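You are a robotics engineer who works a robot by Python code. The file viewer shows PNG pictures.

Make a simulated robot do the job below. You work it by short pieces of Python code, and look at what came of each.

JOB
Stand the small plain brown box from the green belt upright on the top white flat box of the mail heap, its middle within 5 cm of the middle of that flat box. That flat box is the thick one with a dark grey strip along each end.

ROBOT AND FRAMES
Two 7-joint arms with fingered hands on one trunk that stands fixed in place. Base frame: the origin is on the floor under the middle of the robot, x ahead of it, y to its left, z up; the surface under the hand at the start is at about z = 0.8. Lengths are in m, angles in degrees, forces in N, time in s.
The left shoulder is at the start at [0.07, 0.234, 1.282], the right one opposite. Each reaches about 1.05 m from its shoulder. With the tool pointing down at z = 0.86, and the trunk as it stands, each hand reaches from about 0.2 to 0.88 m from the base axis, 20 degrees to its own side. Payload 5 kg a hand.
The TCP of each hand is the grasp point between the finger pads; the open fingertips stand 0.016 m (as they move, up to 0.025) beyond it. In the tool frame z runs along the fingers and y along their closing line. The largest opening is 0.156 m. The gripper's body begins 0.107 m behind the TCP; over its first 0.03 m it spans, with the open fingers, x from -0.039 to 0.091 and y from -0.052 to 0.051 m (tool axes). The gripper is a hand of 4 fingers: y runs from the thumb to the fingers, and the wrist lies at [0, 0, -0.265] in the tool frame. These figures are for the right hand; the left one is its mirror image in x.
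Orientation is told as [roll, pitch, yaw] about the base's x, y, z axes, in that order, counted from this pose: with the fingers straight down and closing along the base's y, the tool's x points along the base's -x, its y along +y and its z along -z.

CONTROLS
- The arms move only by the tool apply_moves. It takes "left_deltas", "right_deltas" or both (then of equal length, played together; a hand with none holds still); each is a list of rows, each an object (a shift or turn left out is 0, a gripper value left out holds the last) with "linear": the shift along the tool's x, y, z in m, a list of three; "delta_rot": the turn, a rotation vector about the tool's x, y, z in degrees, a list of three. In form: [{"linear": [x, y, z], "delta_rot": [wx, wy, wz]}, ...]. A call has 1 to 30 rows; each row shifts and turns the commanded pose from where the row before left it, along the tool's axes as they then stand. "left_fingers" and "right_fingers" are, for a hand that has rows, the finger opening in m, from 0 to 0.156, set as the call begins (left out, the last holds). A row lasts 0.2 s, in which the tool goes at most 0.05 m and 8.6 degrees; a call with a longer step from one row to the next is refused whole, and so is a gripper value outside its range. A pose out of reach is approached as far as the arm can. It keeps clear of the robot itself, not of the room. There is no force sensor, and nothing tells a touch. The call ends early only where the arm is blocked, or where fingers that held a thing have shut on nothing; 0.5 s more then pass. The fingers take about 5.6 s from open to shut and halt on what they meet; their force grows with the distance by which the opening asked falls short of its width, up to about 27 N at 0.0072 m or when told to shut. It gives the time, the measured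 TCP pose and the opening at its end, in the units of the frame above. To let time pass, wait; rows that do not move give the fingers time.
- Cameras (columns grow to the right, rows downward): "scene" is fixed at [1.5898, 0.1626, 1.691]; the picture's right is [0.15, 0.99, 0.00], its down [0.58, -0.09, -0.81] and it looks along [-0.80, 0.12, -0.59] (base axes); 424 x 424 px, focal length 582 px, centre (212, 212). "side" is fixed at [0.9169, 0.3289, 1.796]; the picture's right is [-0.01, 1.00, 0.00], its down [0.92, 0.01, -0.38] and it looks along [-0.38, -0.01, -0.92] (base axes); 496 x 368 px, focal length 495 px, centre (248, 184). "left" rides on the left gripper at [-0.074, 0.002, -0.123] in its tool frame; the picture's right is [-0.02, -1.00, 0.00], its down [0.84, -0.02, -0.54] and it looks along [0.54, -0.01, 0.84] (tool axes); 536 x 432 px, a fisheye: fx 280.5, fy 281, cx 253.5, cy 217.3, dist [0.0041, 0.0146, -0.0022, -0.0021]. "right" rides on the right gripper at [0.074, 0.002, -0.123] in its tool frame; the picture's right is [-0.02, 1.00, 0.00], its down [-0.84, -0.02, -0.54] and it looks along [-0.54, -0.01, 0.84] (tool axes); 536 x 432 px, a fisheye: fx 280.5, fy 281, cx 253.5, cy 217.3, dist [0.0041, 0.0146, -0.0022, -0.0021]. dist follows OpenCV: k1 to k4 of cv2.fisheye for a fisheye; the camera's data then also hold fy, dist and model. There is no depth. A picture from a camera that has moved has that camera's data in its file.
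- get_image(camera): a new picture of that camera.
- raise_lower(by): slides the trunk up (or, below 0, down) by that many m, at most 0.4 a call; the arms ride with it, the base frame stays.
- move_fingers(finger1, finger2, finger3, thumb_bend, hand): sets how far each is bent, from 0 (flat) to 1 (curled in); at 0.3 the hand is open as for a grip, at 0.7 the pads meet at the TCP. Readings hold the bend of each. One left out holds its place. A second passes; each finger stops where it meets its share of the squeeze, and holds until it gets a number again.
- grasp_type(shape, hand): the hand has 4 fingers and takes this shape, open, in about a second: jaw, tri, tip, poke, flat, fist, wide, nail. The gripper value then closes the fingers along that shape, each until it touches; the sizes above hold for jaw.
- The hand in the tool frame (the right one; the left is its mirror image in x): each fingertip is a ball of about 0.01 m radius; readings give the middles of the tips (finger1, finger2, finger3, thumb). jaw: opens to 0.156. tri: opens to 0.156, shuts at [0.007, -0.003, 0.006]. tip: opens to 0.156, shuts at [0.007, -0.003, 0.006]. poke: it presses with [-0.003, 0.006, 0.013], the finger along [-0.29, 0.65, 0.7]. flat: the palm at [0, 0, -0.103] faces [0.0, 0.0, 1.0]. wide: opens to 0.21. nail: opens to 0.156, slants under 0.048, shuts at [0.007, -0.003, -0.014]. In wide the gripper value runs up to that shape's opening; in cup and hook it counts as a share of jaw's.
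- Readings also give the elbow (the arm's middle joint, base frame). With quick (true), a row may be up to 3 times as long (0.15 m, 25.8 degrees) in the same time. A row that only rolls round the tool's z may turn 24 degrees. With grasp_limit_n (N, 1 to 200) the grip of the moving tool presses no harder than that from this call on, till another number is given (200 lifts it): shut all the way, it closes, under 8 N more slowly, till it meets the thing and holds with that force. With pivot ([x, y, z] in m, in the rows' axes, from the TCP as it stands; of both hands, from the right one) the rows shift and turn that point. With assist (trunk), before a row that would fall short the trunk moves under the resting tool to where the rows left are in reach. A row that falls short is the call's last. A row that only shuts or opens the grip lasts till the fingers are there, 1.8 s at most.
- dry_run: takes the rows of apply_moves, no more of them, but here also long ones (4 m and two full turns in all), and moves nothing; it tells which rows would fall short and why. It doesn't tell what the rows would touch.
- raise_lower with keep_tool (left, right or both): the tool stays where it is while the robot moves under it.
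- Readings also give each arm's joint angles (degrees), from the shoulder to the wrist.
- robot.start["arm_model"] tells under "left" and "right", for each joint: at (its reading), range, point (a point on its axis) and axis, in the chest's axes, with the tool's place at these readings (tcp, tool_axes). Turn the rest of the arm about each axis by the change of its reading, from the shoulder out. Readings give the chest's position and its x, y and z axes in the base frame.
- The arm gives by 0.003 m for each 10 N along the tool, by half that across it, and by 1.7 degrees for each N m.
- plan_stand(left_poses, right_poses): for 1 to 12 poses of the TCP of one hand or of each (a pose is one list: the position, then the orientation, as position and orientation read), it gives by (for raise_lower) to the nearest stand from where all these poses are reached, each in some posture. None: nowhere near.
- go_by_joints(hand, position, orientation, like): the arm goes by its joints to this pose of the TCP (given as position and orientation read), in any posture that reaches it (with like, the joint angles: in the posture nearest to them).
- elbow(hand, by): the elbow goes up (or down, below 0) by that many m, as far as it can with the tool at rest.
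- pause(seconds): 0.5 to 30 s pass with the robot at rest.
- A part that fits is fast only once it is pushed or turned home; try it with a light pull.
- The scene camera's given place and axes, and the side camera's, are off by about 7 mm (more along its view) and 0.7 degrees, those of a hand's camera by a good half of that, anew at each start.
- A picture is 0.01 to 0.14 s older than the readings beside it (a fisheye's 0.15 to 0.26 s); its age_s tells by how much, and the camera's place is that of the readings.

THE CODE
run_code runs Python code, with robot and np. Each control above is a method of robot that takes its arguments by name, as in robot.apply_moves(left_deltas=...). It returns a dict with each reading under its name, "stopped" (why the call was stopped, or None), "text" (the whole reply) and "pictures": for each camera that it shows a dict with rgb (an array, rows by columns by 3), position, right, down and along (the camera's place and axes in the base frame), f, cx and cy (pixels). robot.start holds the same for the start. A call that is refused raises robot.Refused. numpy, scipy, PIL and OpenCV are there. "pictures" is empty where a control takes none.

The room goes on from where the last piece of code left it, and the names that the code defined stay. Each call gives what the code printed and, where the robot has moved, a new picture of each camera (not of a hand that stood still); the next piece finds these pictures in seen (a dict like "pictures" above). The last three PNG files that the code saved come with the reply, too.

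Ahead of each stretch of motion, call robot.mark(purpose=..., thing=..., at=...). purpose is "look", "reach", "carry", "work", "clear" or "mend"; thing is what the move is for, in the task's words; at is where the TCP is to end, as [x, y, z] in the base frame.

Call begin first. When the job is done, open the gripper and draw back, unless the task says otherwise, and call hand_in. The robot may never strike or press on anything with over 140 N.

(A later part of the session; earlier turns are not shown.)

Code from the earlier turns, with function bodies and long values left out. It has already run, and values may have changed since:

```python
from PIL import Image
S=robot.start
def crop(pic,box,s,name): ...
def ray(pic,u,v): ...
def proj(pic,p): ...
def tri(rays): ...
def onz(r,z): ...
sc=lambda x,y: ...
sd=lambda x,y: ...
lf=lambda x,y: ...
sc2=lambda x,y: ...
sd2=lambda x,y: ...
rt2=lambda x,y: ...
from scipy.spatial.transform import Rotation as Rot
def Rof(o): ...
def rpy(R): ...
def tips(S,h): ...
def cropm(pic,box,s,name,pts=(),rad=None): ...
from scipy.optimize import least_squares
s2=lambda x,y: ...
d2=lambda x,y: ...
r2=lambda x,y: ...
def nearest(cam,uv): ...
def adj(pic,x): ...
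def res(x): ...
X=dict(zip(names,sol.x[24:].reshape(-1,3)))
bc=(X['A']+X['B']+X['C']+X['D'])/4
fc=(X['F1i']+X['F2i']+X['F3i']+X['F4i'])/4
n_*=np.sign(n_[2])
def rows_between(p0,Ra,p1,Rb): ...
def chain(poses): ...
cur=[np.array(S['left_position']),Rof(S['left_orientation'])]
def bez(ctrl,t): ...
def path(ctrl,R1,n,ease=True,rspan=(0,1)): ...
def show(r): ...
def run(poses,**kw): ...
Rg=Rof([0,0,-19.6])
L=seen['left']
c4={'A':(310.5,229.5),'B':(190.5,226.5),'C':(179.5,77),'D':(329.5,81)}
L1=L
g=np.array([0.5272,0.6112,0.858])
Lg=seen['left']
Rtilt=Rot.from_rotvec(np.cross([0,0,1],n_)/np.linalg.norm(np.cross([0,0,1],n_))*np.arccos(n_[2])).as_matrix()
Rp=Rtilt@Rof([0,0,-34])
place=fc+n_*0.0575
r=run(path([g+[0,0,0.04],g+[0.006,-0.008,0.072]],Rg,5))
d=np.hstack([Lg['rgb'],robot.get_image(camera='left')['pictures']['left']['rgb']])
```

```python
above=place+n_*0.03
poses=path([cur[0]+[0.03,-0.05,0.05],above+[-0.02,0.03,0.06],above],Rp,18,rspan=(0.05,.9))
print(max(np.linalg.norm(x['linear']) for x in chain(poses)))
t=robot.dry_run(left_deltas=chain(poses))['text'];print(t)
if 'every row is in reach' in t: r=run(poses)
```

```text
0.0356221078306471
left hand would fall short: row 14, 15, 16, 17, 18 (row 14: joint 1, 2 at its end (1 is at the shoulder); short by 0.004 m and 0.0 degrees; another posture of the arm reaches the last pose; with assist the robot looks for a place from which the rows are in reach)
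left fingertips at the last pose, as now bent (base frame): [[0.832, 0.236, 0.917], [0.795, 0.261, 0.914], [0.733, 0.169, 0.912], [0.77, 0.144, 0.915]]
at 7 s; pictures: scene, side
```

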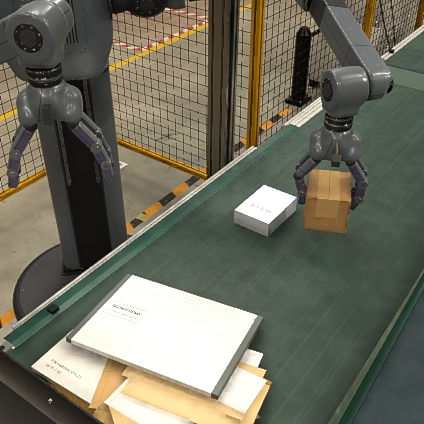

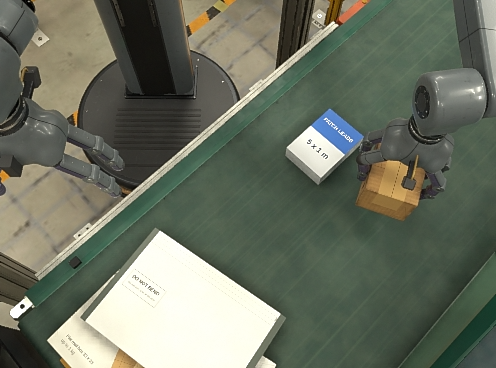

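```python
AM=S['arm_model']['left']
def fk(q,AM=AM,chest=np.array([0.0004,0,1.2824])):
    R=np.eye(3);t=np.zeros(3);ps=[]
    for i in range(7):
        a=np.array(AM['axis'][i]);a=a/np.linalg.norm(a);p=np.array(AM['point'][i])
        ps.append(R@p+t+chest)
        Ri=Rot.from_rotvec(a*np.radians(q[i]-AM['at'][i])).as_matrix()
        t=R@(p-Ri@p)+t;R=R@Ri
    return R@np.array(AM['tcp'])+t+chest,R@np.array(AM['tool_axes']).T,ps
q0=np.array(r['left_joint angles']);print(fk(q0)[0],rpy(fk(q0)[1]),fk(q0)[2][3])
lo,hi=np.array(AM['range']).T
def ik(p,R,qi,w=1e-5):
    f=lambda q:np.r_[fk(q)[0]-p,0.3*Rot.from_matrix(fk(q)[1]@R.T).as_rotvec(),w*(q-qi)]
    s=least_squares(f,np.clip(qi,lo+.01,hi-.01),bounds=(lo,hi));return s.x,np.linalg.norm(f(s.x)[:6])
for nm,pp in(('above',above),('place',place),('up',place+[0,0,.12])):
  for yw in(-19.6,-34):
    q,e=ik(pp,Rtilt@Rof([0,0,yw]),q0);print(nm,yw,q.round(1),round(e,4),fk(q)[2][3])
import itertools
for yw in(-19.6,-34):
  for tilt in (1,0):
    R1=(Rtilt if tilt else np.eye(3))@Rof([0,0,yw])
    for nm,ctrl in(('arc',[cur[0]+[0.03,-0.05,0.05],above+[-0.02,0.03,0.06],above]),('flat',[above])):
        ps=path(ctrl,R1,18,rspan=(0.05,.9))+[(place,R1)]
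        print(yw,tilt,nm,robot.dry_run(left_deltas=chain(ps))['text'].split('\n')[0])
```

```text
[0.5317 0.6012 0.9309] [  0.1711   0.1799 -19.4214] [0.1327 0.5765 1.3363]
above -19.6 [-66.  147.   35.7  71.7 -52.8  51.7 -90.8] 0.0545 [0.3598 0.4085 1.3824]
above -34 [ -66.   147.    35.7   71.7  -52.8   51.7 -105.2] 0.0545 [0.3598 0.4085 1.3824]
place -19.6 [-66.  147.   32.7  73.6 -51.4  47.1 -91.3] 0.0672 [0.3595 0.4097 1.3812]
place -34 [ -66.   147.    32.8   73.6  -51.4   47.1 -105.7] 0.0672 [0.3595 0.4097 1.3812]
up -19.6 [-66.  147.   45.7  65.7 -57.1  65.  -90.1] 0.0313 [0.3605 0.4049 1.3868]
up -34 [ -66.   147.    45.7   65.7  -57.1   65.  -104.5] 0.0313 [0.3605 0.4049 1.3868]
-19.6 1 arc left hand would fall short: row 14, 15, 16, 17, 18, 19 (row 14: joint 1, 2 at its end (1 is at the shoulder); short by 0.004 m and 0.0 degrees; another posture of the arm reaches the last pose; with assist the robot looks for a place from which the rows are in reach)
-19.6 1 flat left hand would fall short: row 14, 15, 16, 17, 18, 19 (row 14: joint 1, 2 at its end (1 is at the shoulder); short by 0.016 m and 0.0 degrees; another posture of the arm reaches the last pose; with assist the robot looks for a place from which the rows are in reach)
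-19.6 0 arc left hand would fall short: row 14, 15, 16, 17, 18, 19 (row 14: joint 1, 2 at its end (1 is at the shoulder); short by 0.022 m and 0.0 degrees; another posture of the arm reaches the last pose; with assist the robot looks for a place from which the rows are in reach)
-19.6 0 flat left hand would fall short: row 13, 14, 15, 16, 17, 18, 19 (row 13: joint 1, 2 at its end (1 is at the shoulder); short by 0.008 m and 0.0 degrees; another posture of the arm reaches the last pose; with assist the robot looks for a place from which the rows are in reach)
-34 1 arc left hand would fall short: row 14, 15, 16, 17, 18, 19 (row 14: joint 1, 2 at its end (1 is at the shoulder); short by 0.004 m and 0.0 degrees; another posture of the arm reaches the last pose; with assist the robot looks for a place from which the rows are in reach)
-34 1 flat left hand would fall short: row 14, 15, 16, 17, 18, 19 (row 14: joint 1, 2 at its end (1 is at the shoulder); short by 0.016 m and 1.0 degrees; another posture of the arm reaches the last pose; with assist the robot looks for a place from which the rows are in reach)
-34 0 arc left hand would fall short: row 14, 15, 16, 17, 18, 19 (row 14: joint 1, 2 at its end (1 is at the shoulder); short by 0.022 m and 1.0 degrees; another posture of the arm reaches the last pose; with assist the robot looks for a place from which the rows are in reach)
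-34 0 flat left hand would fall short: row 13, 14, 15, 16, 17, 18, 19 (row 13: joint 1, 2 at its end (1 is at the shoulder); short by 0.007 m and 0.0 degrees; another posture of the arm reaches the last pose; with assist the robot looks for a place from which the rows are in reach)
at 7 s; pictures: scene, side
```

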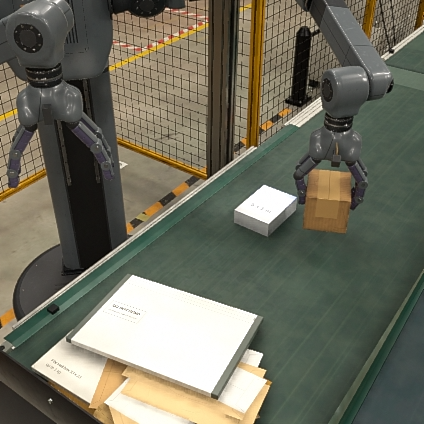

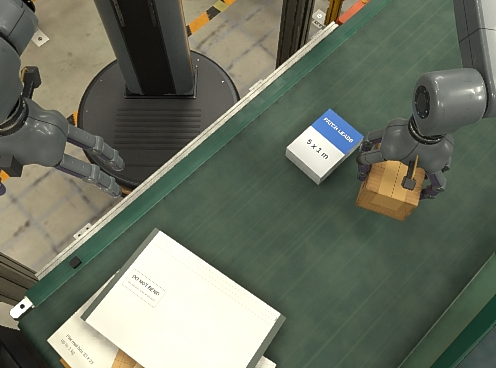

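```python
def ik_e(p,R,qi,ez):
    def f(q):
        a,b,c=fk(q); return np.r_[a-p,0.3*Rot.from_matrix(b@R.T).as_rotvec(),c[3][2]-ez,1e-6*(q-qi)]
    s=least_squares(f,np.clip(qi,lo+.01,hi-.01),bounds=(lo,hi));return s.x,np.linalg.norm(f(s.x)[:7])
q=q0.copy();pc,Rc,_=fk(q0)
for ez in np.arange(1.33,1.15,-0.01):
    q,e=ik_e(pc,Rc,q,ez);print(round(ez,3),q.round(1),round(e,4),fk(q)[2][3])
for ez in(1.30,1.25,1.2,1.15):
    qq,e=ik_e(place,Rp,np.array([70,30,-70,60,-80,70,-100.]),ez);print('place',ez,qq.round(1),round(e,4),fk(qq)[2][3])
for h in(0.08,0.14,0.2):
    ps=path([cur[0]+[0.0,-0.0,h],above+[-0.02,0.03,h],above],Rp,20,rspan=(0.05,.9))+[(place,Rp)]
    print(h,max(p[0][2] for p in ps),robot.dry_run(left_deltas=chain(ps))['text'].split('\n')[0])
```

```text
1.33 [ -26.6  100.9    5.2   81.   -76.5   70.5 -117.6] 0.0 [0.1305 0.5778 1.33  ]
1.32 [ -28.4   99.     8.9   81.   -78.8   72.1 -117.3] 0.0 [0.1273 0.5796 1.32  ]
1.31 [ -31.4   97.1   13.9   80.9  -81.1   73.7 -117. ] 0.0 [0.1243 0.581  1.31  ]
1.3 [ -37.    95.4   21.3   80.8  -83.3   75.3 -116.8] 0.0 [0.1216 0.5821 1.3   ]
1.29 [ -48.3   93.7   34.5   80.8  -85.4   76.8 -116.6] 0.0 [0.1192 0.5828 1.29  ]
1.28 [ -66.    92.4   53.7   81.   -87.3   78.  -116.5] 0.002 [0.116  0.5833 1.2817]
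1.27 [ -66.    91.3   54.3   82.1  -88.    77.9 -116.4] 0.0106 [0.1096 0.584  1.2792]
1.26 [ -66.    90.1   54.8   83.1  -88.6   77.7 -116.3] 0.0192 [0.1032 0.5847 1.2766]
1.25 [  17.6   85.   -24.1   80.8  -93.9   83.  -116.6] 0.0 [0.112  0.5823 1.25  ]
1.24 [  11.2   83.3  -15.9   80.8  -96.    84.5 -116.7] 0.0 [0.1109 0.5813 1.24  ]
1.23 [   7.8   81.6  -10.6   80.9  -98.    86.  -116.9] 0.0 [0.11   0.5801 1.23  ]
1.22 [   5.8   79.8   -6.8   80.9 -100.1   87.6 -117.1] 0.0 [0.1093 0.5785 1.22  ]
1.21 [   4.6   77.9   -3.8   81.  -102.2   89.1 -117.4] 0.0 [0.1089 0.5766 1.21  ]
1.2 [   3.9   76.1   -1.3   81.1 -104.3   90.6 -117.8] 0.0 [0.1088 0.5743 1.2   ]
1.19 [   3.6   74.2    0.9   81.2 -106.5   92.1 -118.2] 0.0 [0.1089 0.5717 1.19  ]
1.18 [   3.5   72.4    2.9   81.3 -108.6   93.6 -118.6] 0.0 [0.1093 0.5688 1.18  ]
1.17 [   3.6   70.5    4.7   81.4 -110.8   95.1 -119.2] 0.0 [0.11   0.5655 1.17  ]
1.16 [   3.8   68.6    6.5   81.6 -113.1   96.7 -119.7] 0.0 [0.111  0.5618 1.16  ]
1.15 [   4.1   66.6    8.2   81.7 -115.4   98.2 -120.4] 0.0 [0.1122 0.5577 1.15  ]
place 1.3 [  96.6   25.4 -128.9   49.9  -59.9   63.7 -107.8] 0.0 [0.3988 0.3611 1.3   ]
place 1.25 [  85.4   29.4 -102.4   48.6  -82.9   72.4 -105.2] 0.0 [0.3905 0.3779 1.25  ]
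place 1.2 [  73.7   29.4  -76.2   48.9 -104.    80.9 -105.7] 0.0 [0.3813 0.3781 1.2   ]
place 1.15 [  62.5   25.4  -50.2   50.4 -125.4   89.2 -108.9] 0.0 [0.3712 0.3615 1.15  ]
0.08 0.9855957233423993 left hand would fall short: row 16, 17, 18, 19, 20, 21 (row 16: joint 1, 2 at its end (1 is at the shoulder); short by 0.01 m and 0.0 degrees; another posture of the arm reaches the last pose; with assist the robot looks for a place from which the rows are in reach)
0.14 1.0303141789845005 left hand would fall short: row 16, 17, 18, 19, 20, 21 (row 16: joint 1, 2 at its end (1 is at the shoulder); short by 0.011 m and 0.0 degrees; another posture of the arm reaches the last pose; with assist the robot looks for a place from which the rows are in reach)
0.2 1.0750666660067503 left hand would fall short: row 16, 17, 18, 19, 20, 21 (row 16: joint 1, 2 at its end (1 is at the shoulder); short by 0.015 m and 0.0 degrees; another posture of the arm reaches the last pose; with assist the robot looks for a place from which the rows are in reach)
at 7 s; pictures: scene, side
```

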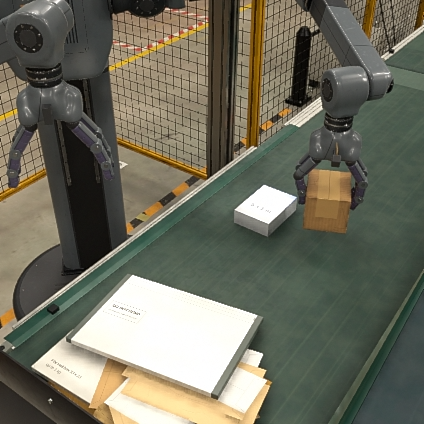

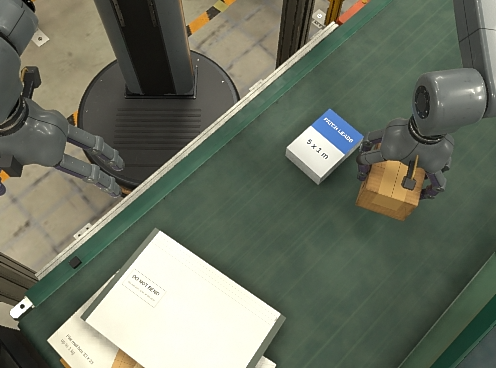

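```python
tgt=place+n_*0.05
best={}
for ez in(1.30,1.27,1.24,1.21,1.18):
    qq,e=ik_e(tgt,Rp,np.array([70,30,-70,60,-80,70,-100.]),ez);best[ez]=qq
    print('ez',ez,qq.round(1),round(e,4))
    for s in np.linspace(0,1,11):
        p,R,ps=fk(q0+(qq-q0)*s)
        print('   ',round(s,1),p.round(3),'tilt',round(np.degrees(np.arccos(-R[2,2])),1),'yaw',rpy(R)[2].round(1),'elbow',ps[3].round(3))
```

```text
ez 1.3 [  95.6   30.1 -115.1   52.8  -71.9   71.6 -104.7] 0.0
    0.0 [0.532 0.601 0.931] tilt 0.2 yaw -19.4 elbow [0.133 0.576 1.336]
    0.1 [0.509 0.618 0.898] tilt 5.2 yaw -11.3 elbow [0.108 0.584 1.299]
    0.2 [0.502 0.601 0.855] tilt 11.5 yaw -5.8 elbow [0.1   0.584 1.256]
    0.3 [0.513 0.557 0.814] tilt 17.8 yaw -3.2 elbow [0.111 0.577 1.214]
    0.4 [0.54  0.493 0.784] tilt 23.2 yaw -3.7 elbow [0.139 0.563 1.178]
    0.5 [0.576 0.419 0.771] tilt 26.7 yaw -6.8 elbow [0.181 0.544 1.156]
    0.6 [0.615 0.345 0.775] tilt 27.7 yaw -11.8 elbow [0.231 0.519 1.15 ]
    0.7 [0.655 0.281 0.795] tilt 25.6 yaw -18.0 elbow [0.282 0.489 1.163]
    0.8 [0.695 0.234 0.827] tilt 20.2 yaw -24.3 elbow [0.329 0.456 1.194]
    0.9 [0.737 0.209 0.874] tilt 11.7 yaw -30.0 elbow [0.366 0.421 1.241]
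    1.0 [0.783 0.205 0.941] tilt 4.0 yaw -34.0 elbow [0.389 0.384 1.3  ]
ez 1.27 [  88.8   31.7 -100.4   52.3  -83.8   76.6 -103.8] 0.0
    0.0 [0.532 0.601 0.931] tilt 0.2 yaw -19.4 elbow [0.133 0.576 1.336]
    0.1 [0.511 0.622 0.903] tilt 4.1 yaw -11.8 elbow [0.109 0.584 1.301]
    0.2 [0.504 0.613 0.865] tilt 9.4 yaw -6.5 elbow [0.1   0.584 1.259]
    0.3 [0.514 0.577 0.826] tilt 14.7 yaw -4.0 elbow [0.109 0.578 1.217]
    0.4 [0.539 0.522 0.796] tilt 19.4 yaw -4.2 elbow [0.134 0.565 1.182]
    0.5 [0.575 0.455 0.781] tilt 22.7 yaw -6.8 elbow [0.173 0.547 1.157]
    0.6 [0.616 0.384 0.783] tilt 23.8 yaw -11.3 elbow [0.219 0.523 1.147]
    0.7 [0.658 0.319 0.801] tilt 22.3 yaw -17.1 elbow [0.27  0.495 1.154]
    0.8 [0.7   0.264 0.833] tilt 17.8 yaw -23.4 elbow [0.317 0.463 1.178]
    0.9 [0.741 0.226 0.879] tilt 10.6 yaw -29.3 elbow [0.358 0.428 1.218]
    1.0 [0.783 0.205 0.941] tilt 4.0 yaw -34.0 elbow [0.386 0.39  1.27 ]
ez 1.24 [  81.8   32.   -85.8   52.3  -95.2   81.6 -103.7] 0.0
    0.0 [0.532 0.601 0.931] tilt 0.2 yaw -19.4 elbow [0.133 0.576 1.336]
    0.1 [0.513 0.625 0.907] tilt 3.3 yaw -12.3 elbow [0.109 0.584 1.301]
    0.2 [0.506 0.621 0.873] tilt 7.6 yaw -7.4 elbow [0.1   0.584 1.26 ]
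    0.3 [0.515 0.593 0.837] tilt 12.1 yaw -4.9 elbow [0.108 0.578 1.219]
    0.4 [0.539 0.545 0.807] tilt 16.2 yaw -4.9 elbow [0.13  0.566 1.182]
    0.5 [0.574 0.484 0.79 ] tilt 19.2 yaw -7.1 elbow [0.166 0.548 1.156]
    0.6 [0.616 0.417 0.79 ] tilt 20.4 yaw -11.2 elbow [0.21  0.525 1.142]
    0.7 [0.659 0.35  0.805] tilt 19.4 yaw -16.7 elbow [0.259 0.497 1.144]
    0.8 [0.702 0.29  0.836] tilt 15.7 yaw -22.7 elbow [0.307 0.465 1.161]
    0.9 [0.743 0.241 0.881] tilt 9.5 yaw -28.8 elbow [0.35  0.43  1.194]
    1.0 [0.783 0.205 0.941] tilt 4.0 yaw -34.0 elbow [0.383 0.392 1.24 ]
ez 1.21 [  74.9   31.   -71.3   52.7 -106.5   86.5 -104.6] 0.0
    0.0 [0.532 0.601 0.931] tilt 0.2 yaw -19.4 elbow [0.133 0.576 1.336]
    0.1 [0.515 0.627 0.91 ] tilt 2.5 yaw -13.0 elbow [0.109 0.584 1.301]
    0.2 [0.508 0.628 0.879] tilt 6.0 yaw -8.4 elbow [0.1   0.584 1.26 ]
    0.3 [0.516 0.605 0.845] tilt 9.9 yaw -6.0 elbow [0.106 0.578 1.218]
    0.4 [0.538 0.564 0.816] tilt 13.4 yaw -5.8 elbow [0.127 0.566 1.181]
    0.5 [0.573 0.508 0.798] tilt 16.2 yaw -7.8 elbow [0.16  0.548 1.151]
    0.6 [0.614 0.444 0.796] tilt 17.4 yaw -11.5 elbow [0.202 0.525 1.134]
    0.7 [0.659 0.377 0.809] tilt 16.7 yaw -16.6 elbow [0.25  0.496 1.131]
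    0.8 [0.704 0.312 0.839] tilt 13.7 yaw -22.4 elbow [0.299 0.464 1.143]
    0.9 [0.745 0.254 0.883] tilt 8.5 yaw -28.5 elbow [0.343 0.427 1.17 ]
    1.0 [0.783 0.205 0.941] tilt 4.0 yaw -34.0 elbow [0.379 0.388 1.21 ]
ez 1.18 [  68.2   28.7  -56.8   53.4 -118.1   91.4 -106.3] 0.0
    0.0 [0.532 0.601 0.931] tilt 0.2 yaw -19.4 elbow [0.133 0.576 1.336]
    0.1 [0.516 0.629 0.913] tilt 1.9 yaw -13.7 elbow [0.11  0.584 1.3  ]
    0.2 [0.51  0.633 0.885] tilt 4.7 yaw -9.5 elbow [0.1   0.584 1.258]
    0.3 [0.517 0.615 0.853] tilt 7.9 yaw -7.3 elbow [0.105 0.578 1.215]
    0.4 [0.538 0.578 0.824] tilt 10.9 yaw -7.1 elbow [0.124 0.566 1.176]
    0.5 [0.571 0.527 0.805] tilt 13.4 yaw -8.8 elbow [0.155 0.547 1.144]
    0.6 [0.613 0.465 0.8  ] tilt 14.6 yaw -12.2 elbow [0.196 0.522 1.124]
    0.7 [0.659 0.398 0.812] tilt 14.2 yaw -16.9 elbow [0.243 0.492 1.116]
    0.8 [0.704 0.33  0.84 ] tilt 11.9 yaw -22.4 elbow [0.291 0.458 1.124]
    0.9 [0.746 0.265 0.883] tilt 7.6 yaw -28.4 elbow [0.337 0.42  1.145]
    1.0 [0.783 0.205 0.941] tilt 4.0 yaw -34.0 elbow [0.375 0.378 1.18 ]
at 7 s; pictures: none, as the robot has not moved
```

```python
corn=np.array([[sx*0.06,sy*0.05,0.0575] for sx in(-1,1) for sy in(-1,1)])
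cand={}
for fr in(0.15,0.25,0.35):
  for z in(0.98,1.02):
    wp=cur[0]+(place-cur[0])*fr;wp[2]=z;Rw=Rof([0,0,-19.6-14.4*fr])
    for ez in(1.26,1.23,1.20):
        qq,e=ik_e(wp,Rw,np.array([25,75,-25,80,-100,88,-115.]),ez)
        tr=[fk(q0+(qq-q0)*s) for s in np.linspace(0,1,21)]
        cand[fr,z,ez]=(wp,Rw,qq)
        print(fr,z,ez,qq.round(0),round(e,4),'lowest corner',round(min((p+corn@R.T)[:,2].min() for p,R,_ in tr),3),'minx',round(min(p[0] for p,_,_ in tr),3),'maxy',round(max(p[1] for p,_,_ in tr),3),'tilt',round(max(np.degrees(np.arccos(-R[2,2])) for _,R,_ in tr),1))
```

```text
code14:11: RuntimeWarning: invalid value encountered in arccos
  print(fr,z,ez,qq.round(0),round(e,4),'lowest corner',round(min((p+corn@R.T)[:,2].min() for p,R,_ in tr),3),'minx',round(min(p[0] for p,_,_ in tr),3),'maxy',round(max(p[1] for p,_,_ in tr),3),'tilt',round(max(np.degrees(np.arccos(-R[2,2])) for _,R,_ in tr),1))
0.15 0.98 1.26 [  64.   82.  -66.   82.  -93.   88. -112.] 0.0 lowest corner 0.873 minx 0.509 maxy 0.621 tilt 2.8
0.15 0.98 1.23 [  40.   78.  -36.   82.  -99.   93. -112.] 0.0 lowest corner 0.873 minx 0.515 maxy 0.615 tilt 1.7
0.15 0.98 1.2 [  28.   73.  -20.   83. -106.   97. -113.] 0.0 lowest corner 0.873 minx 0.518 maxy 0.612 tilt 1.3
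0.15 1.02 1.26 [  62.   81.  -58.   82.  -95.   94. -112.] 0.0 lowest corner 0.873 minx 0.513 maxy 0.619 tilt 2.7
0.15 1.02 1.23 [  40.   77.  -31.   83. -101.   98. -113.] 0.0 lowest corner 0.873 minx 0.518 maxy 0.613 tilt 1.8
0.15 1.02 1.2 [  31.   72.  -17.   83. -107.  103. -114.] 0.0 lowest corner 0.873 minx 0.52 maxy 0.61 tilt 1.4
0.25 0.98 1.26 [  74.   77.  -76.   82.  -93.   88. -109.] 0.0 lowest corner 0.865 minx 0.508 maxy 0.619 tilt 5.0
0.25 0.98 1.23 [  54.   75.  -51.   82.  -99.   93. -110.] 0.0 lowest corner 0.873 minx 0.513 maxy 0.616 tilt 3.5
0.25 0.98 1.2 [  41.   71.  -33.   82. -106.   97. -111.] 0.0 lowest corner 0.873 minx 0.515 maxy 0.613 tilt 2.7
0.25 1.02 1.26 [  72.   77.  -68.   82.  -95.   94. -109.] 0.0 lowest corner 0.873 minx 0.512 maxy 0.617 tilt 4.9
0.25 1.02 1.23 [  53.   74.  -45.   82. -101.   98. -110.] 0.0 lowest corner 0.873 minx 0.515 maxy 0.613 tilt 3.6
0.25 1.02 1.2 [  42.   70.  -28.   82. -107.  103. -111.] 0.0 lowest corner 0.873 minx 0.517 maxy 0.611 tilt 2.9
0.35 0.98 1.26 [  78.   72.  -80.   80.  -93.   88. -107.] 0.0 lowest corner 0.848 minx 0.508 maxy 0.617 tilt 7.2
0.35 0.98 1.23 [  63.   70.  -60.   80. -100.   93. -107.] 0.0 lowest corner 0.858 minx 0.511 maxy 0.615 tilt 5.5
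0.35 0.98 1.2 [  50.   67.  -43.   81. -106.   97. -108.] 0.0 lowest corner 0.863 minx 0.513 maxy 0.614 tilt 4.5
0.35 1.02 1.26 [  77.   72.  -73.   81.  -95.   94. -107.] 0.0 lowest corner 0.869 minx 0.511 maxy 0.615 tilt 7.1
0.35 1.02 1.23 [  62.   69.  -53.   81. -101.   98. -107.] 0.0 lowest corner 0.873 minx 0.514 maxy 0.613 tilt 5.6
0.35 1.02 1.2 [  51.   66.  -38.   81. -108.  103. -108.] 0.0 lowest corner 0.873 minx 0.515 maxy 0.612 tilt 4.6
at 7 s; pictures: none, as the robot has not moved
```

```python
wp=cur[0]+(place-cur[0])*0.17;wp[2]=0.99;Rw=Rof([0,0,-22])
qq,e=ik_e(wp,Rw,np.array([25,75,-25,80,-100,88,-115.]),1.205);print(qq.round(1),e)
r=robot.go_by_joints(hand='left',position=[float(v) for v in wp],orientation=[0,0,-22],like=[float(v) for v in qq]);show(r);print(r['text'])
cur[0],cur[1]=wp,Rw
poses=path([above+[-0.03,0.045,0.075],above],Rp,15,rspan=(0.0,.9))
print(max(np.linalg.norm(x['linear']) for x in chain(poses)))
t=robot.dry_run(left_deltas=chain(poses+[(place,Rp),(place+n_*0.14,Rp)]))['text'];print(t)
```

```text
[  32.8   73.6  -23.9   82.6 -105.    97.9 -112.6] 9.039817401616885e-09
stopped stopped (left hand): the held thing left the tool; the commanded pose is now the measured one
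time_s 8.7
left_position [0.5275, 0.6076, 0.9369]
left_orientation [0.1, 0.1, -18.6]
left_grip_width 0.0292
left_bend [0.74, 0.73, 0.72, 0.63]
left_fingertips [[-0.0222, 0.0056, -0.003], [0.0221, 0.0067, -0.0026], [0.0217, -0.009, -0.0016], [-0.0214, -0.0158, 0.0007]]
left_joint angles [-21.3, 99.4, 2.0, 81.2, -78.0, 72.3, -117.4]
left_elbow [0.1217, 0.5822, 1.3255]
right_position [0.617, 0.0306, 1.1043]
chest position [0.0007, -0.0014, 1.2811]
time_s: 8.7
left_position: [0.5275, 0.6076, 0.9369]
left_orientation: [0.1, 0.1, -18.6]
left_grip_width: 0.0292
left_shape: jaw
left_bend: [0.74, 0.73, 0.72, 0.63]
left_fingertips: [[-0.0222, 0.0056, -0.003], [0.0221, 0.0067, -0.0026], [0.0217, -0.009, -0.0016], [-0.0214, -0.0158, 0.0007]]
left_joint angles: [-21.3, 99.4, 2.0, 81.2, -78.0, 72.3, -117.4]
left_elbow: [0.1217, 0.5822, 1.3255]
right_position: [0.617, 0.0306, 1.1043]
right_orientation: [0.0, -0.1, 0.1]
right_grip_width: 0.1561
right_shape: jaw
right_bend: [0.3, 0.3, 0.3, 0.3]
right_fingertips: [[0.0223, 0.087, 0.0062], [-0.0217, 0.0872, 0.0062], [-0.022, -0.0873, 0.0057], [0.0219, -0.0864, 0.0058]]
right_joint angles: [73.6, 16.7, -61.0, 96.5, 75.7, -115.0, -17.4]
right_elbow: [0.406, -0.308, 1.2028]
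trunk travel left (down, up): [-0.667, 0.273]
chest position: [0.0007, -0.0014, 1.2811]
chest axes: [[1.0, 0.0, -0.0008], [0.0, 1.0, 0.0001], [0.0008, -0.0001, 1.0]]
stopped (left hand): the held thing left the tool; the commanded pose is now the measured one
0.03577812127189018
left hand would fall short: row 13, 14, 15, 16, 17 (row 13: joint 1, 2 at its end (1 is at the shoulder); short by 0.013 m and 0.0 degrees; another posture of the arm reaches the last pose; with assist the robot looks for a place from which the rows are in reach)
left fingertips at the last pose, as now bent (base frame): [[0.766, 0.283, 0.982], [0.73, 0.309, 0.977], [0.722, 0.296, 0.977], [0.757, 0.268, 0.979]]
at 9 s; pictures: scene, left, side
```

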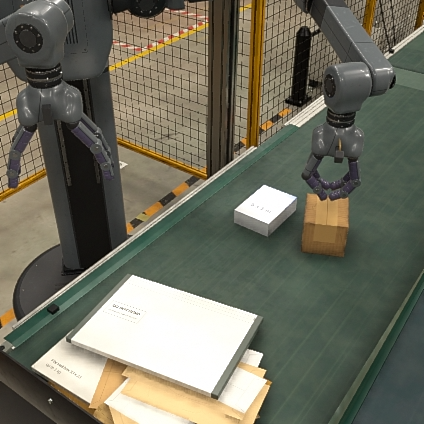

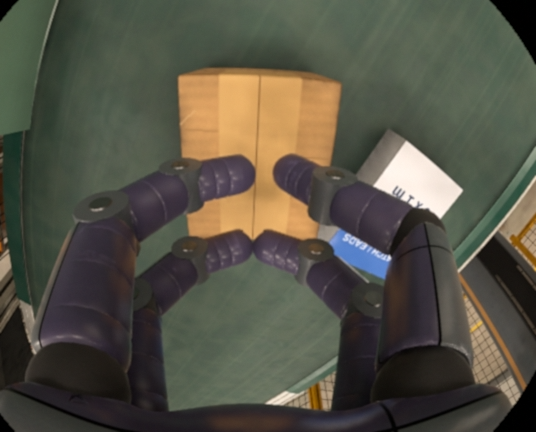

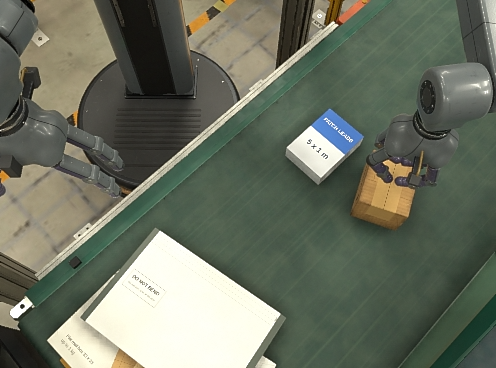

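```python
L2=robot.get_image(camera='left');print(L2['text']);L2=L2['pictures']['left']
# finger joints in the tool frame at the old grip
pg=np.array([0.5273,0.6105,0.8573]);Rgm=Rof([0,0,-19.4])
def tool_on_x(pic,uv,x,p=pg,R=Rgm):
    o,d=ray(pic,*uv);o=R.T@(o-p);d=R.T@d;return o+d*(x-o[0])/d[0]
print('mid knuckle',tool_on_x(Lg,(50,218),-0.033),'distal',tool_on_x(Lg,(105,172),-0.031),'thumb distal',tool_on_x(Lg,(395,180),-0.031))
cg={'A':(335.5,327),'B':(167.5,324),'C':(120.5,102),'D':(397.5,113)}
Y={k:tri([ray(Lg,*cg[k]),ray(L1,*c4[k])])[0] for k in cg};print(Y,np.linalg.norm(Y['A']-Y['B']),np.linalg.norm(Y['C']-Y['D']))
crop(L2,(150,40,480,300),3,'a.png')
crop(seen['scene'],(220,110,390,280),6,'b.png')
crop(Lg,(0,60,536,400),2,'c.png')
```

```text
taken
mid knuckle [-0.033   0.063  -0.0641] distal [-0.031   0.0616 -0.0264] thumb distal [-0.031  -0.0568 -0.0284]
{'A': array([0.4552, 0.584 , 0.8903]), 'B': array([0.4876, 0.6765, 0.8897]), 'C': array([0.5997, 0.6402, 0.8787]), 'D': array([0.5668, 0.5449, 0.8904])} 0.09803741910062554 0.10149387894124776
at 10 s; pictures: a.png, b.png, c.png
```

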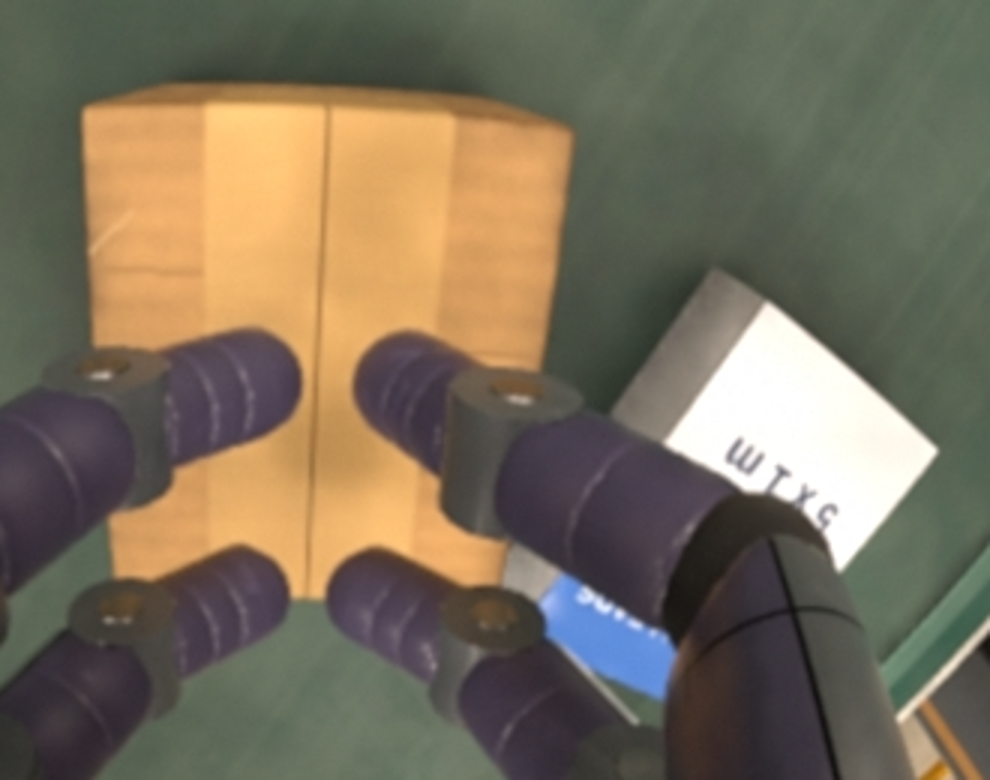

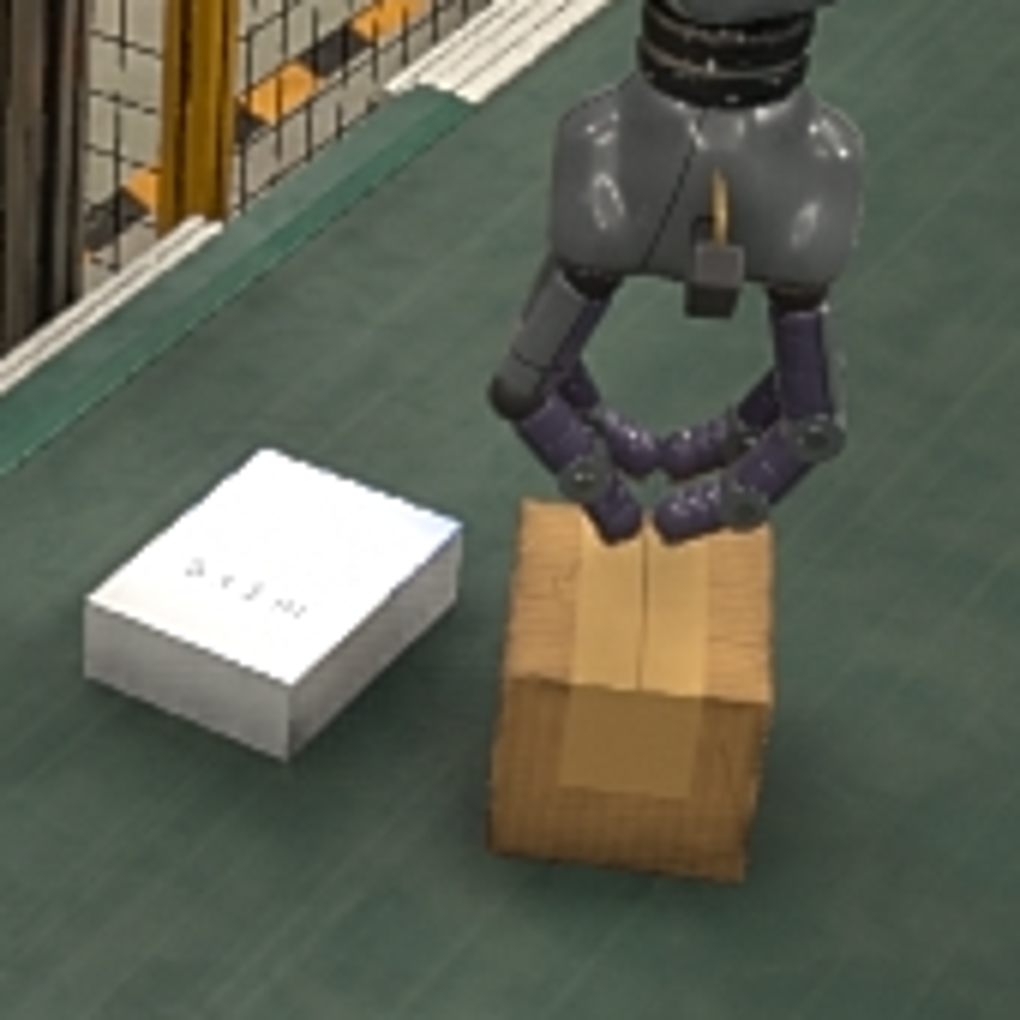

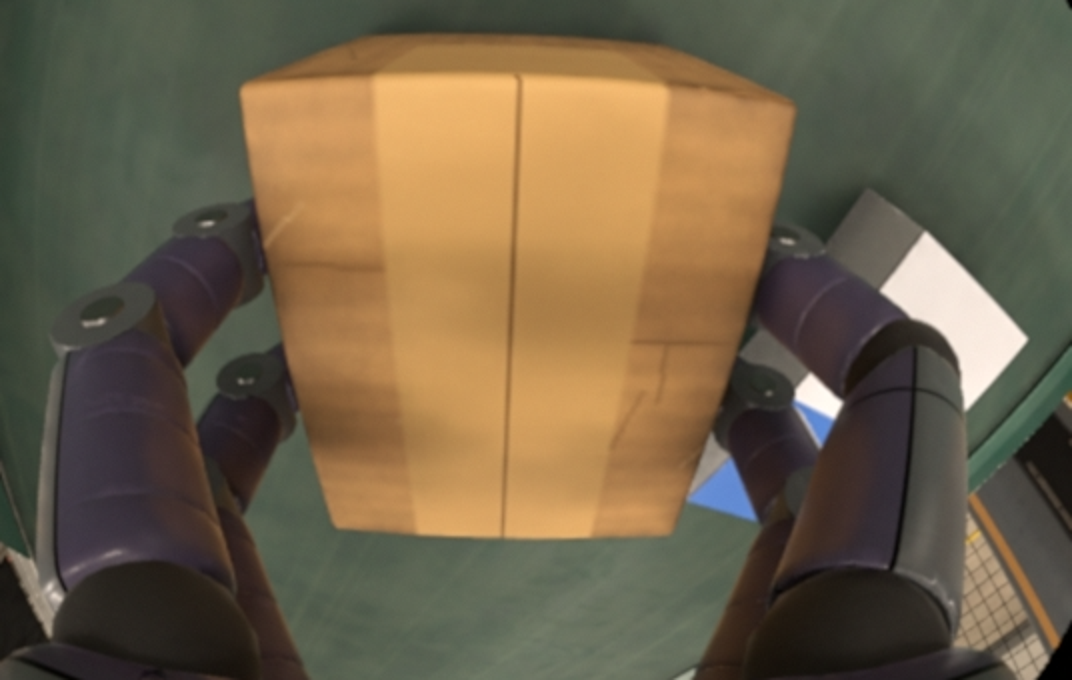

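```python
Cc=onz(ray(L2,150+82/3,40+107/3),0.888);Dc=onz(ray(L2,150+575/3,40+128/3),0.888)
ey2=(Cc-Dc)/np.linalg.norm(Cc-Dc);ex2=np.array([ey2[1],-ey2[0],0]);bc2=(Cc+Dc)/2-ex2*0.06
yaw2=np.degrees(np.arctan2(ex2[1],ex2[0]));print(Cc,Dc,bc2,yaw2)
qn=np.array(r['left_joint angles'])
pre2=np.r_[bc2[:2],0.937];Rg2=Rof([0,0,yaw2])
qq,e=ik_e(pre2,Rg2,np.array([4,75,0,81,-105,92,-118.]),1.19);print(qq.round(1),e)
tr=np.array([fk(qn+(qq-qn)*s)[0] for s in np.linspace(0,1,11)]);print(tr.min(0),tr.max(0))
assert tr[:,2].min()>0.92 and np.linalg.norm(bc2-bc)<0.02
robot.mark(purpose='mend',thing='small plain brown box',at=[float(v) for v in pre2])
r=robot.grasp_type(shape='jaw',hand='left');show(r)
r=robot.go_by_joints(hand='left',position=[float(v) for v in pre2],orientation=[0,0,float(yaw2)],like=[float(v) for v in qq]);show(r)
cur[0],cur[1]=pre2,Rg2
def fullplan(gz):
    keep=list(cur);g2=np.r_[bc2[:2],gz];pl=fc+n_*(gz-0.8);ab=pl+n_*0.025;out=[]
    for ctrl,R1,n in(([g2],Rg2,4),([g2+[0,0,0.03]],Rg2,2),([g2+[0.02,-0.02,0.09],ab+[-0.05,0.08,0.03],ab],Rp,18),([pl],Rp,2),([pl+n_*0.13],Rp,3)):
        ps=path(ctrl,R1,n);out+=chain(ps);cur[0],cur[1]=ps[-1]
    cur[0],cur[1]=keep;return out
print(robot.dry_run(left_deltas=fullplan(0.85))['text'])
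```

```text
[0.5989 0.6317 0.888 ] [0.5662 0.539  0.888 ] [0.5259 0.6054 0.888 ] -19.440157897387127
[   0.1   74.2    5.2   81.7 -106.4   92.8 -118.8] 8.093388950038281e-09
[0.5187 0.6054 0.937 ] [0.5274 0.6144 0.9398]
stopped None
time_s 10.5
left_position [0.5272, 0.608, 0.9365]
left_orientation [0.1, 0.1, -18.6]
left_grip_width 0.101
left_bend [0.45, 0.45, 0.44, 0.46]
left_fingertips [[-0.022, 0.0584, 0.0067], [0.0217, 0.0569, 0.0086], [0.0221, -0.061, 0.0064], [-0.0219, -0.0598, 0.0073]]
left_joint angles [-21.7, 99.5, 2.2, 81.1, -77.9, 72.2, -117.4]
left_elbow [0.1217, 0.5822, 1.3255]
right_position [0.6162, 0.0317, 1.1077]
chest position [-0.0006, -0.0002, 1.2812]
stopped None
time_s 12.6
left_position [0.5275, 0.6052, 0.9379]
left_orientation [0.0, -0.2, -19.6]
left_grip_width 0.1559
left_bend [0.3, 0.3, 0.3, 0.3]
left_fingertips [[-0.0221, 0.0877, 0.0071], [0.0224, 0.0866, 0.0066], [0.0217, -0.0874, 0.0064], [-0.0218, -0.0884, 0.0058]]
left_joint angles [-0.1, 73.3, 6.3, 81.9, -107.3, 93.4, -119.3]
left_elbow [0.1024, 0.5697, 1.184]
right_position [0.6162, 0.0317, 1.1076]
chest position [0.0004, -0.0001, 1.2821]
every row is in reach
left fingertips at the last pose, as now bent (base frame): [[0.846, 0.268, 1.009], [0.809, 0.292, 1.006], [0.711, 0.147, 1.004], [0.747, 0.122, 1.007]]
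at 13 s; pictures: scene, left, side
```

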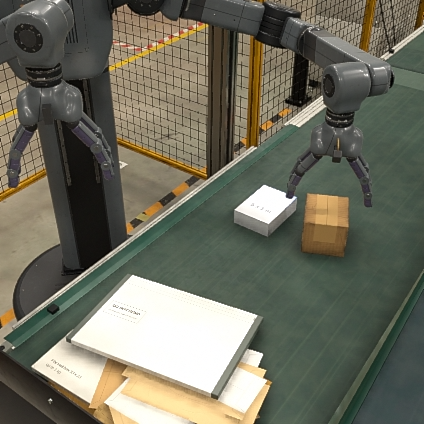

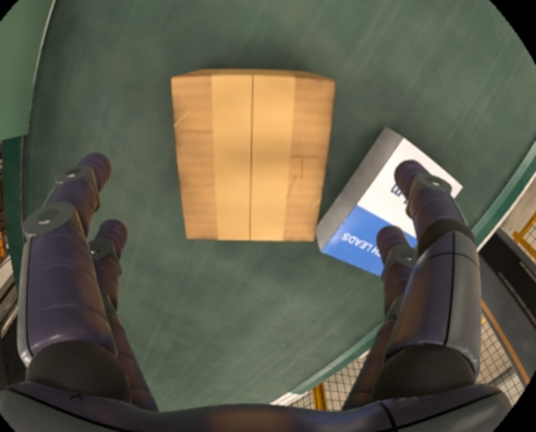

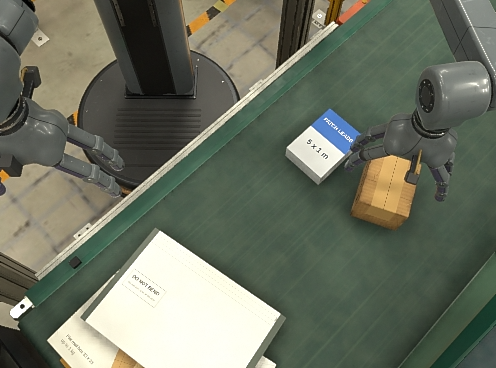

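```python
L3=seen['left'];Sc3=seen['scene'];Sd3=seen['side'];r3=r
c3={'A':(314.5,241),'B':(186,238.5),'C':(171,77),'D':(335.5,80.5)}
B3={k:onz(ray(L3,*uv),0.888) for k,uv in c3.items()};print(B3,np.mean(list(B3.values()),0))
crop(Sc3,(275,110,385,220),9,'a.png')
p3=np.array(r['left_position']);R3=Rof(r['left_orientation'])
for x in(-0.028,-0.030,-0.032,-0.034):
    print(x,'open: mid',tool_on_x(L3,(42,222),x,p3,R3),'dist',tool_on_x(L3,(70,176),x,p3,R3),'thumb',tool_on_x(L3,(436,183),x,p3,R3))
    print(x,'grip: mid',tool_on_x(Lg,(50,216),x),'dist',tool_on_x(Lg,(105,170),x),'thumb',tool_on_x(Lg,(393,179),x))
Image.fromarray(np.vstack([L3['rgb'][130:330],Lg['rgb'][130:330]])).resize((1340,1000),Image.BICUBIC).save('b.png')
```

```text
{'A': array([0.4543, 0.5786, 0.888 ]), 'B': array([0.4884, 0.6733, 0.888 ]), 'C': array([0.6011, 0.6324, 0.888 ]), 'D': array([0.5677, 0.5391, 0.888 ])} [0.5279 0.6058 0.888 ]
-0.028 open: mid [-0.028   0.0707 -0.0586] dist [-0.028   0.0817 -0.0224] thumb [-0.028  -0.082  -0.0227]
-0.028 grip: mid [-0.028   0.0715 -0.0555] dist [-0.028   0.067  -0.0173] thumb [-0.028  -0.0604 -0.0207]
-0.03 open: mid [-0.03    0.0675 -0.0615] dist [-0.03    0.078  -0.0269] thumb [-0.03   -0.0783 -0.0272]
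-0.03 grip: mid [-0.03    0.0684 -0.0585] dist [-0.03    0.0641 -0.022 ] thumb [-0.03   -0.0576 -0.0252]
-0.032 open: mid [-0.032   0.0643 -0.0643] dist [-0.032   0.0744 -0.0314] thumb [-0.032  -0.0745 -0.0317]
-0.032 grip: mid [-0.032   0.0653 -0.0615] dist [-0.032   0.0612 -0.0266] thumb [-0.032  -0.0549 -0.0298]
-0.034 open: mid [-0.034   0.0612 -0.0672] dist [-0.034   0.0707 -0.0359] thumb [-0.034  -0.0707 -0.0362]
-0.034 grip: mid [-0.034   0.0622 -0.0645] dist [-0.034   0.0584 -0.0313] thumb [-0.034  -0.0522 -0.0343]
at 13 s; pictures: a.png, b.png
```

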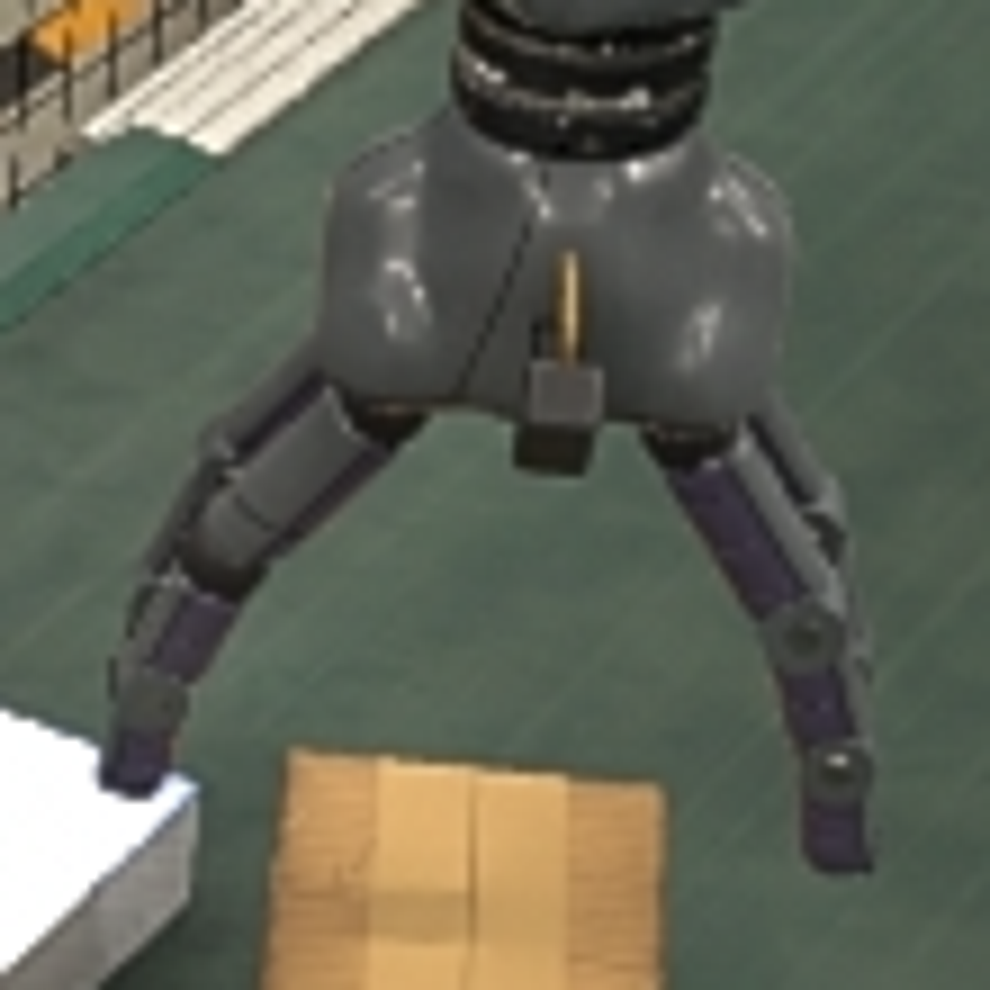

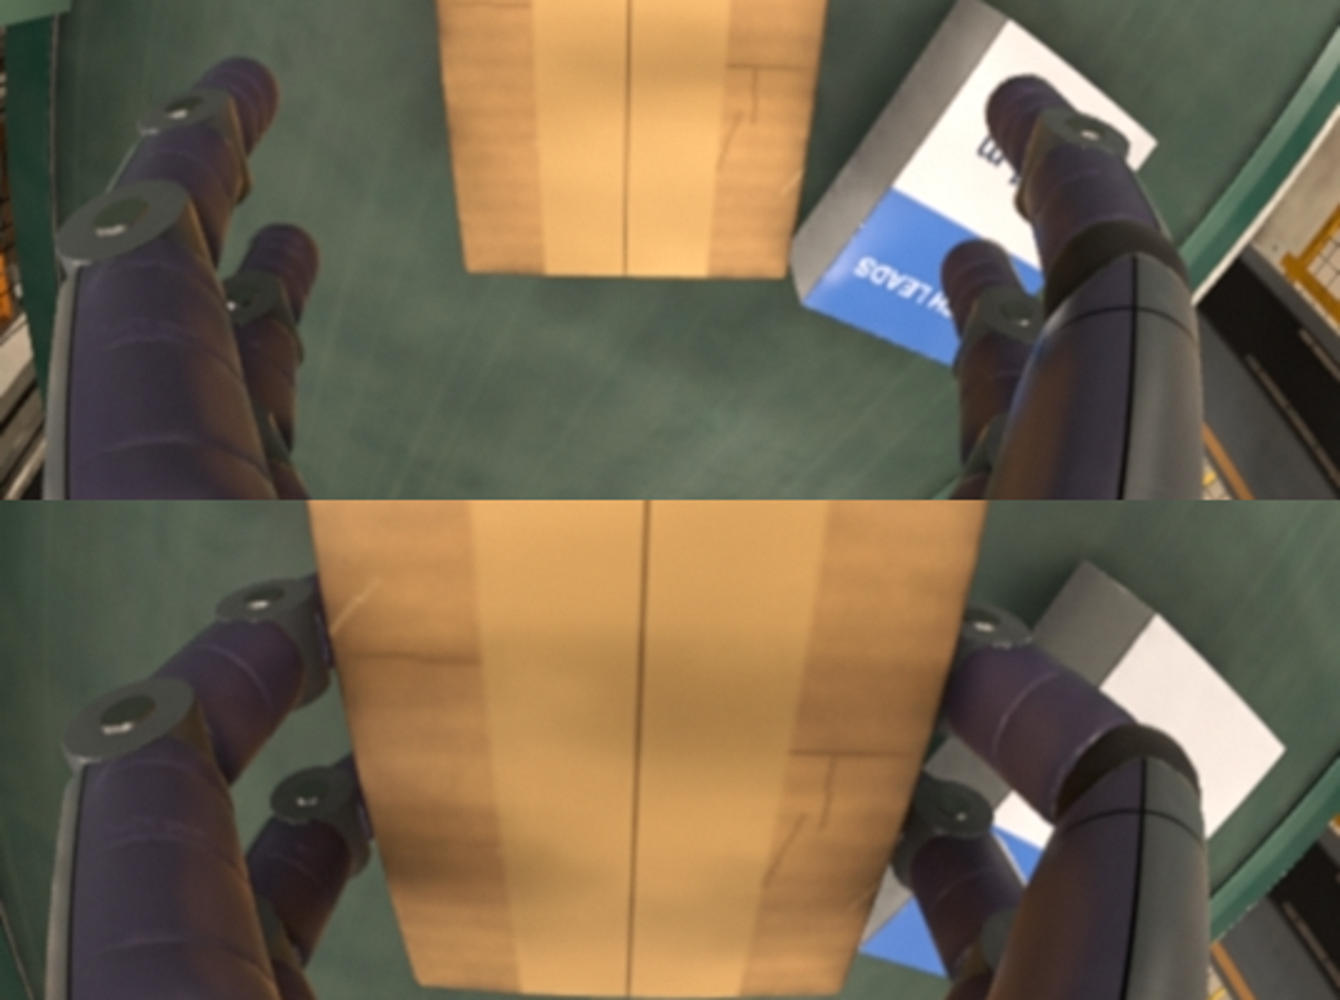

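```python
gz=0.845
g2=np.array([0.5268,0.6057,gz])
robot.mark(purpose='mend',thing='small plain brown box',at=[float(v) for v in g2])
r=run(path([g2],Rg2,6),left_fingers=0.125)
r=robot.apply_moves(left_deltas=[{}],left_fingers=0.086,grasp_limit_n=15); show(r);rg2=r
Lg2=robot.get_image(camera='left')['pictures']['left']
place=fc+n_*(r['left_position'][2]-0.8)
if 0.087<r['left_grip_width']<0.102:
    robot.mark(purpose='carry',thing='small plain brown box',at=[float(v) for v in place])
    r=run(path([g2+[0,0,0.015]],Rg2,2))
    r=robot.pause(seconds=2.0);show(r)
    Lh=robot.get_image(camera='left')['pictures']['left']
    Image.fromarray(np.hstack([Lg2['rgb'],Lh['rgb']])).save('a.png')
```

```text
stopped None
time_s 14.3
left_position [0.5274, 0.6055, 0.8445]
left_orientation [0.0, -0.2, -19.6]
left_grip_width 0.1194
left_bend [0.38, 0.38, 0.39, 0.4]
left_fingertips [[-0.0217, 0.0704, 0.0067], [0.0215, 0.0717, 0.0052], [0.0218, -0.0709, 0.0061], [-0.0218, -0.0704, 0.0061]]
left_joint angles [1.3, 67.4, -0.1, 77.4, -112.2, 86.3, -121.3]
left_elbow [0.1052, 0.5586, 1.1476]
right_position [0.6162, 0.0317, 1.1077]
chest position [0.0004, -0.0001, 1.282]
stopped None
time_s 16.2
left_position [0.5274, 0.6054, 0.8445]
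left_orientation [0.0, -0.2, -19.6]
left_grip_width 0.0934
left_bend [0.47, 0.47, 0.45, 0.46]
left_fingertips [[-0.0221, 0.0545, 0.0062], [0.0224, 0.054, 0.0064], [0.022, -0.0578, 0.006], [-0.022, -0.0577, 0.0074]]
left_joint angles [1.3, 67.5, -0.1, 77.5, -112.2, 86.3, -121.2]
left_elbow [0.1052, 0.5586, 1.1476]
right_position [0.6163, 0.032, 1.1076]
chest position [0.0005, 0.0002, 1.2819]
stopped None
time_s 16.9
left_position [0.5257, 0.605, 0.8599]
left_orientation [0.0, -0.1, -19.6]
left_grip_width 0.0934
left_bend [0.47, 0.47, 0.45, 0.46]
left_fingertips [[-0.0221, 0.0545, 0.0062], [0.0224, 0.054, 0.0064], [0.022, -0.0578, 0.006], [-0.022, -0.0577, 0.0074]]
left_joint angles [0.8, 68.8, 0.8, 78.5, -111.1, 87.2, -120.7]
left_elbow [0.107, 0.561, 1.158]
right_position [0.6164, 0.0319, 1.1076]
chest position [0.0006, 0.0001, 1.2819]
stopped None
time_s 18.9
left_position [0.5259, 0.6052, 0.8595]
left_orientation [0.0, -0.1, -19.6]
left_grip_width 0.0934
left_bend [0.47, 0.47, 0.45, 0.46]
left_fingertips [[-0.0221, 0.0545, 0.0062], [0.0224, 0.054, 0.0064], [0.022, -0.0578, 0.006], [-0.022, -0.0577, 0.0074]]
left_joint angles [0.9, 68.7, 0.7, 78.5, -111.1, 87.2, -120.7]
left_elbow [0.107, 0.561, 1.158]
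right_position [0.6164, 0.032, 1.1075]
chest position [0.0007, 0.0002, 1.2819]
at 19 s; pictures: scene, left, side, a.png
```

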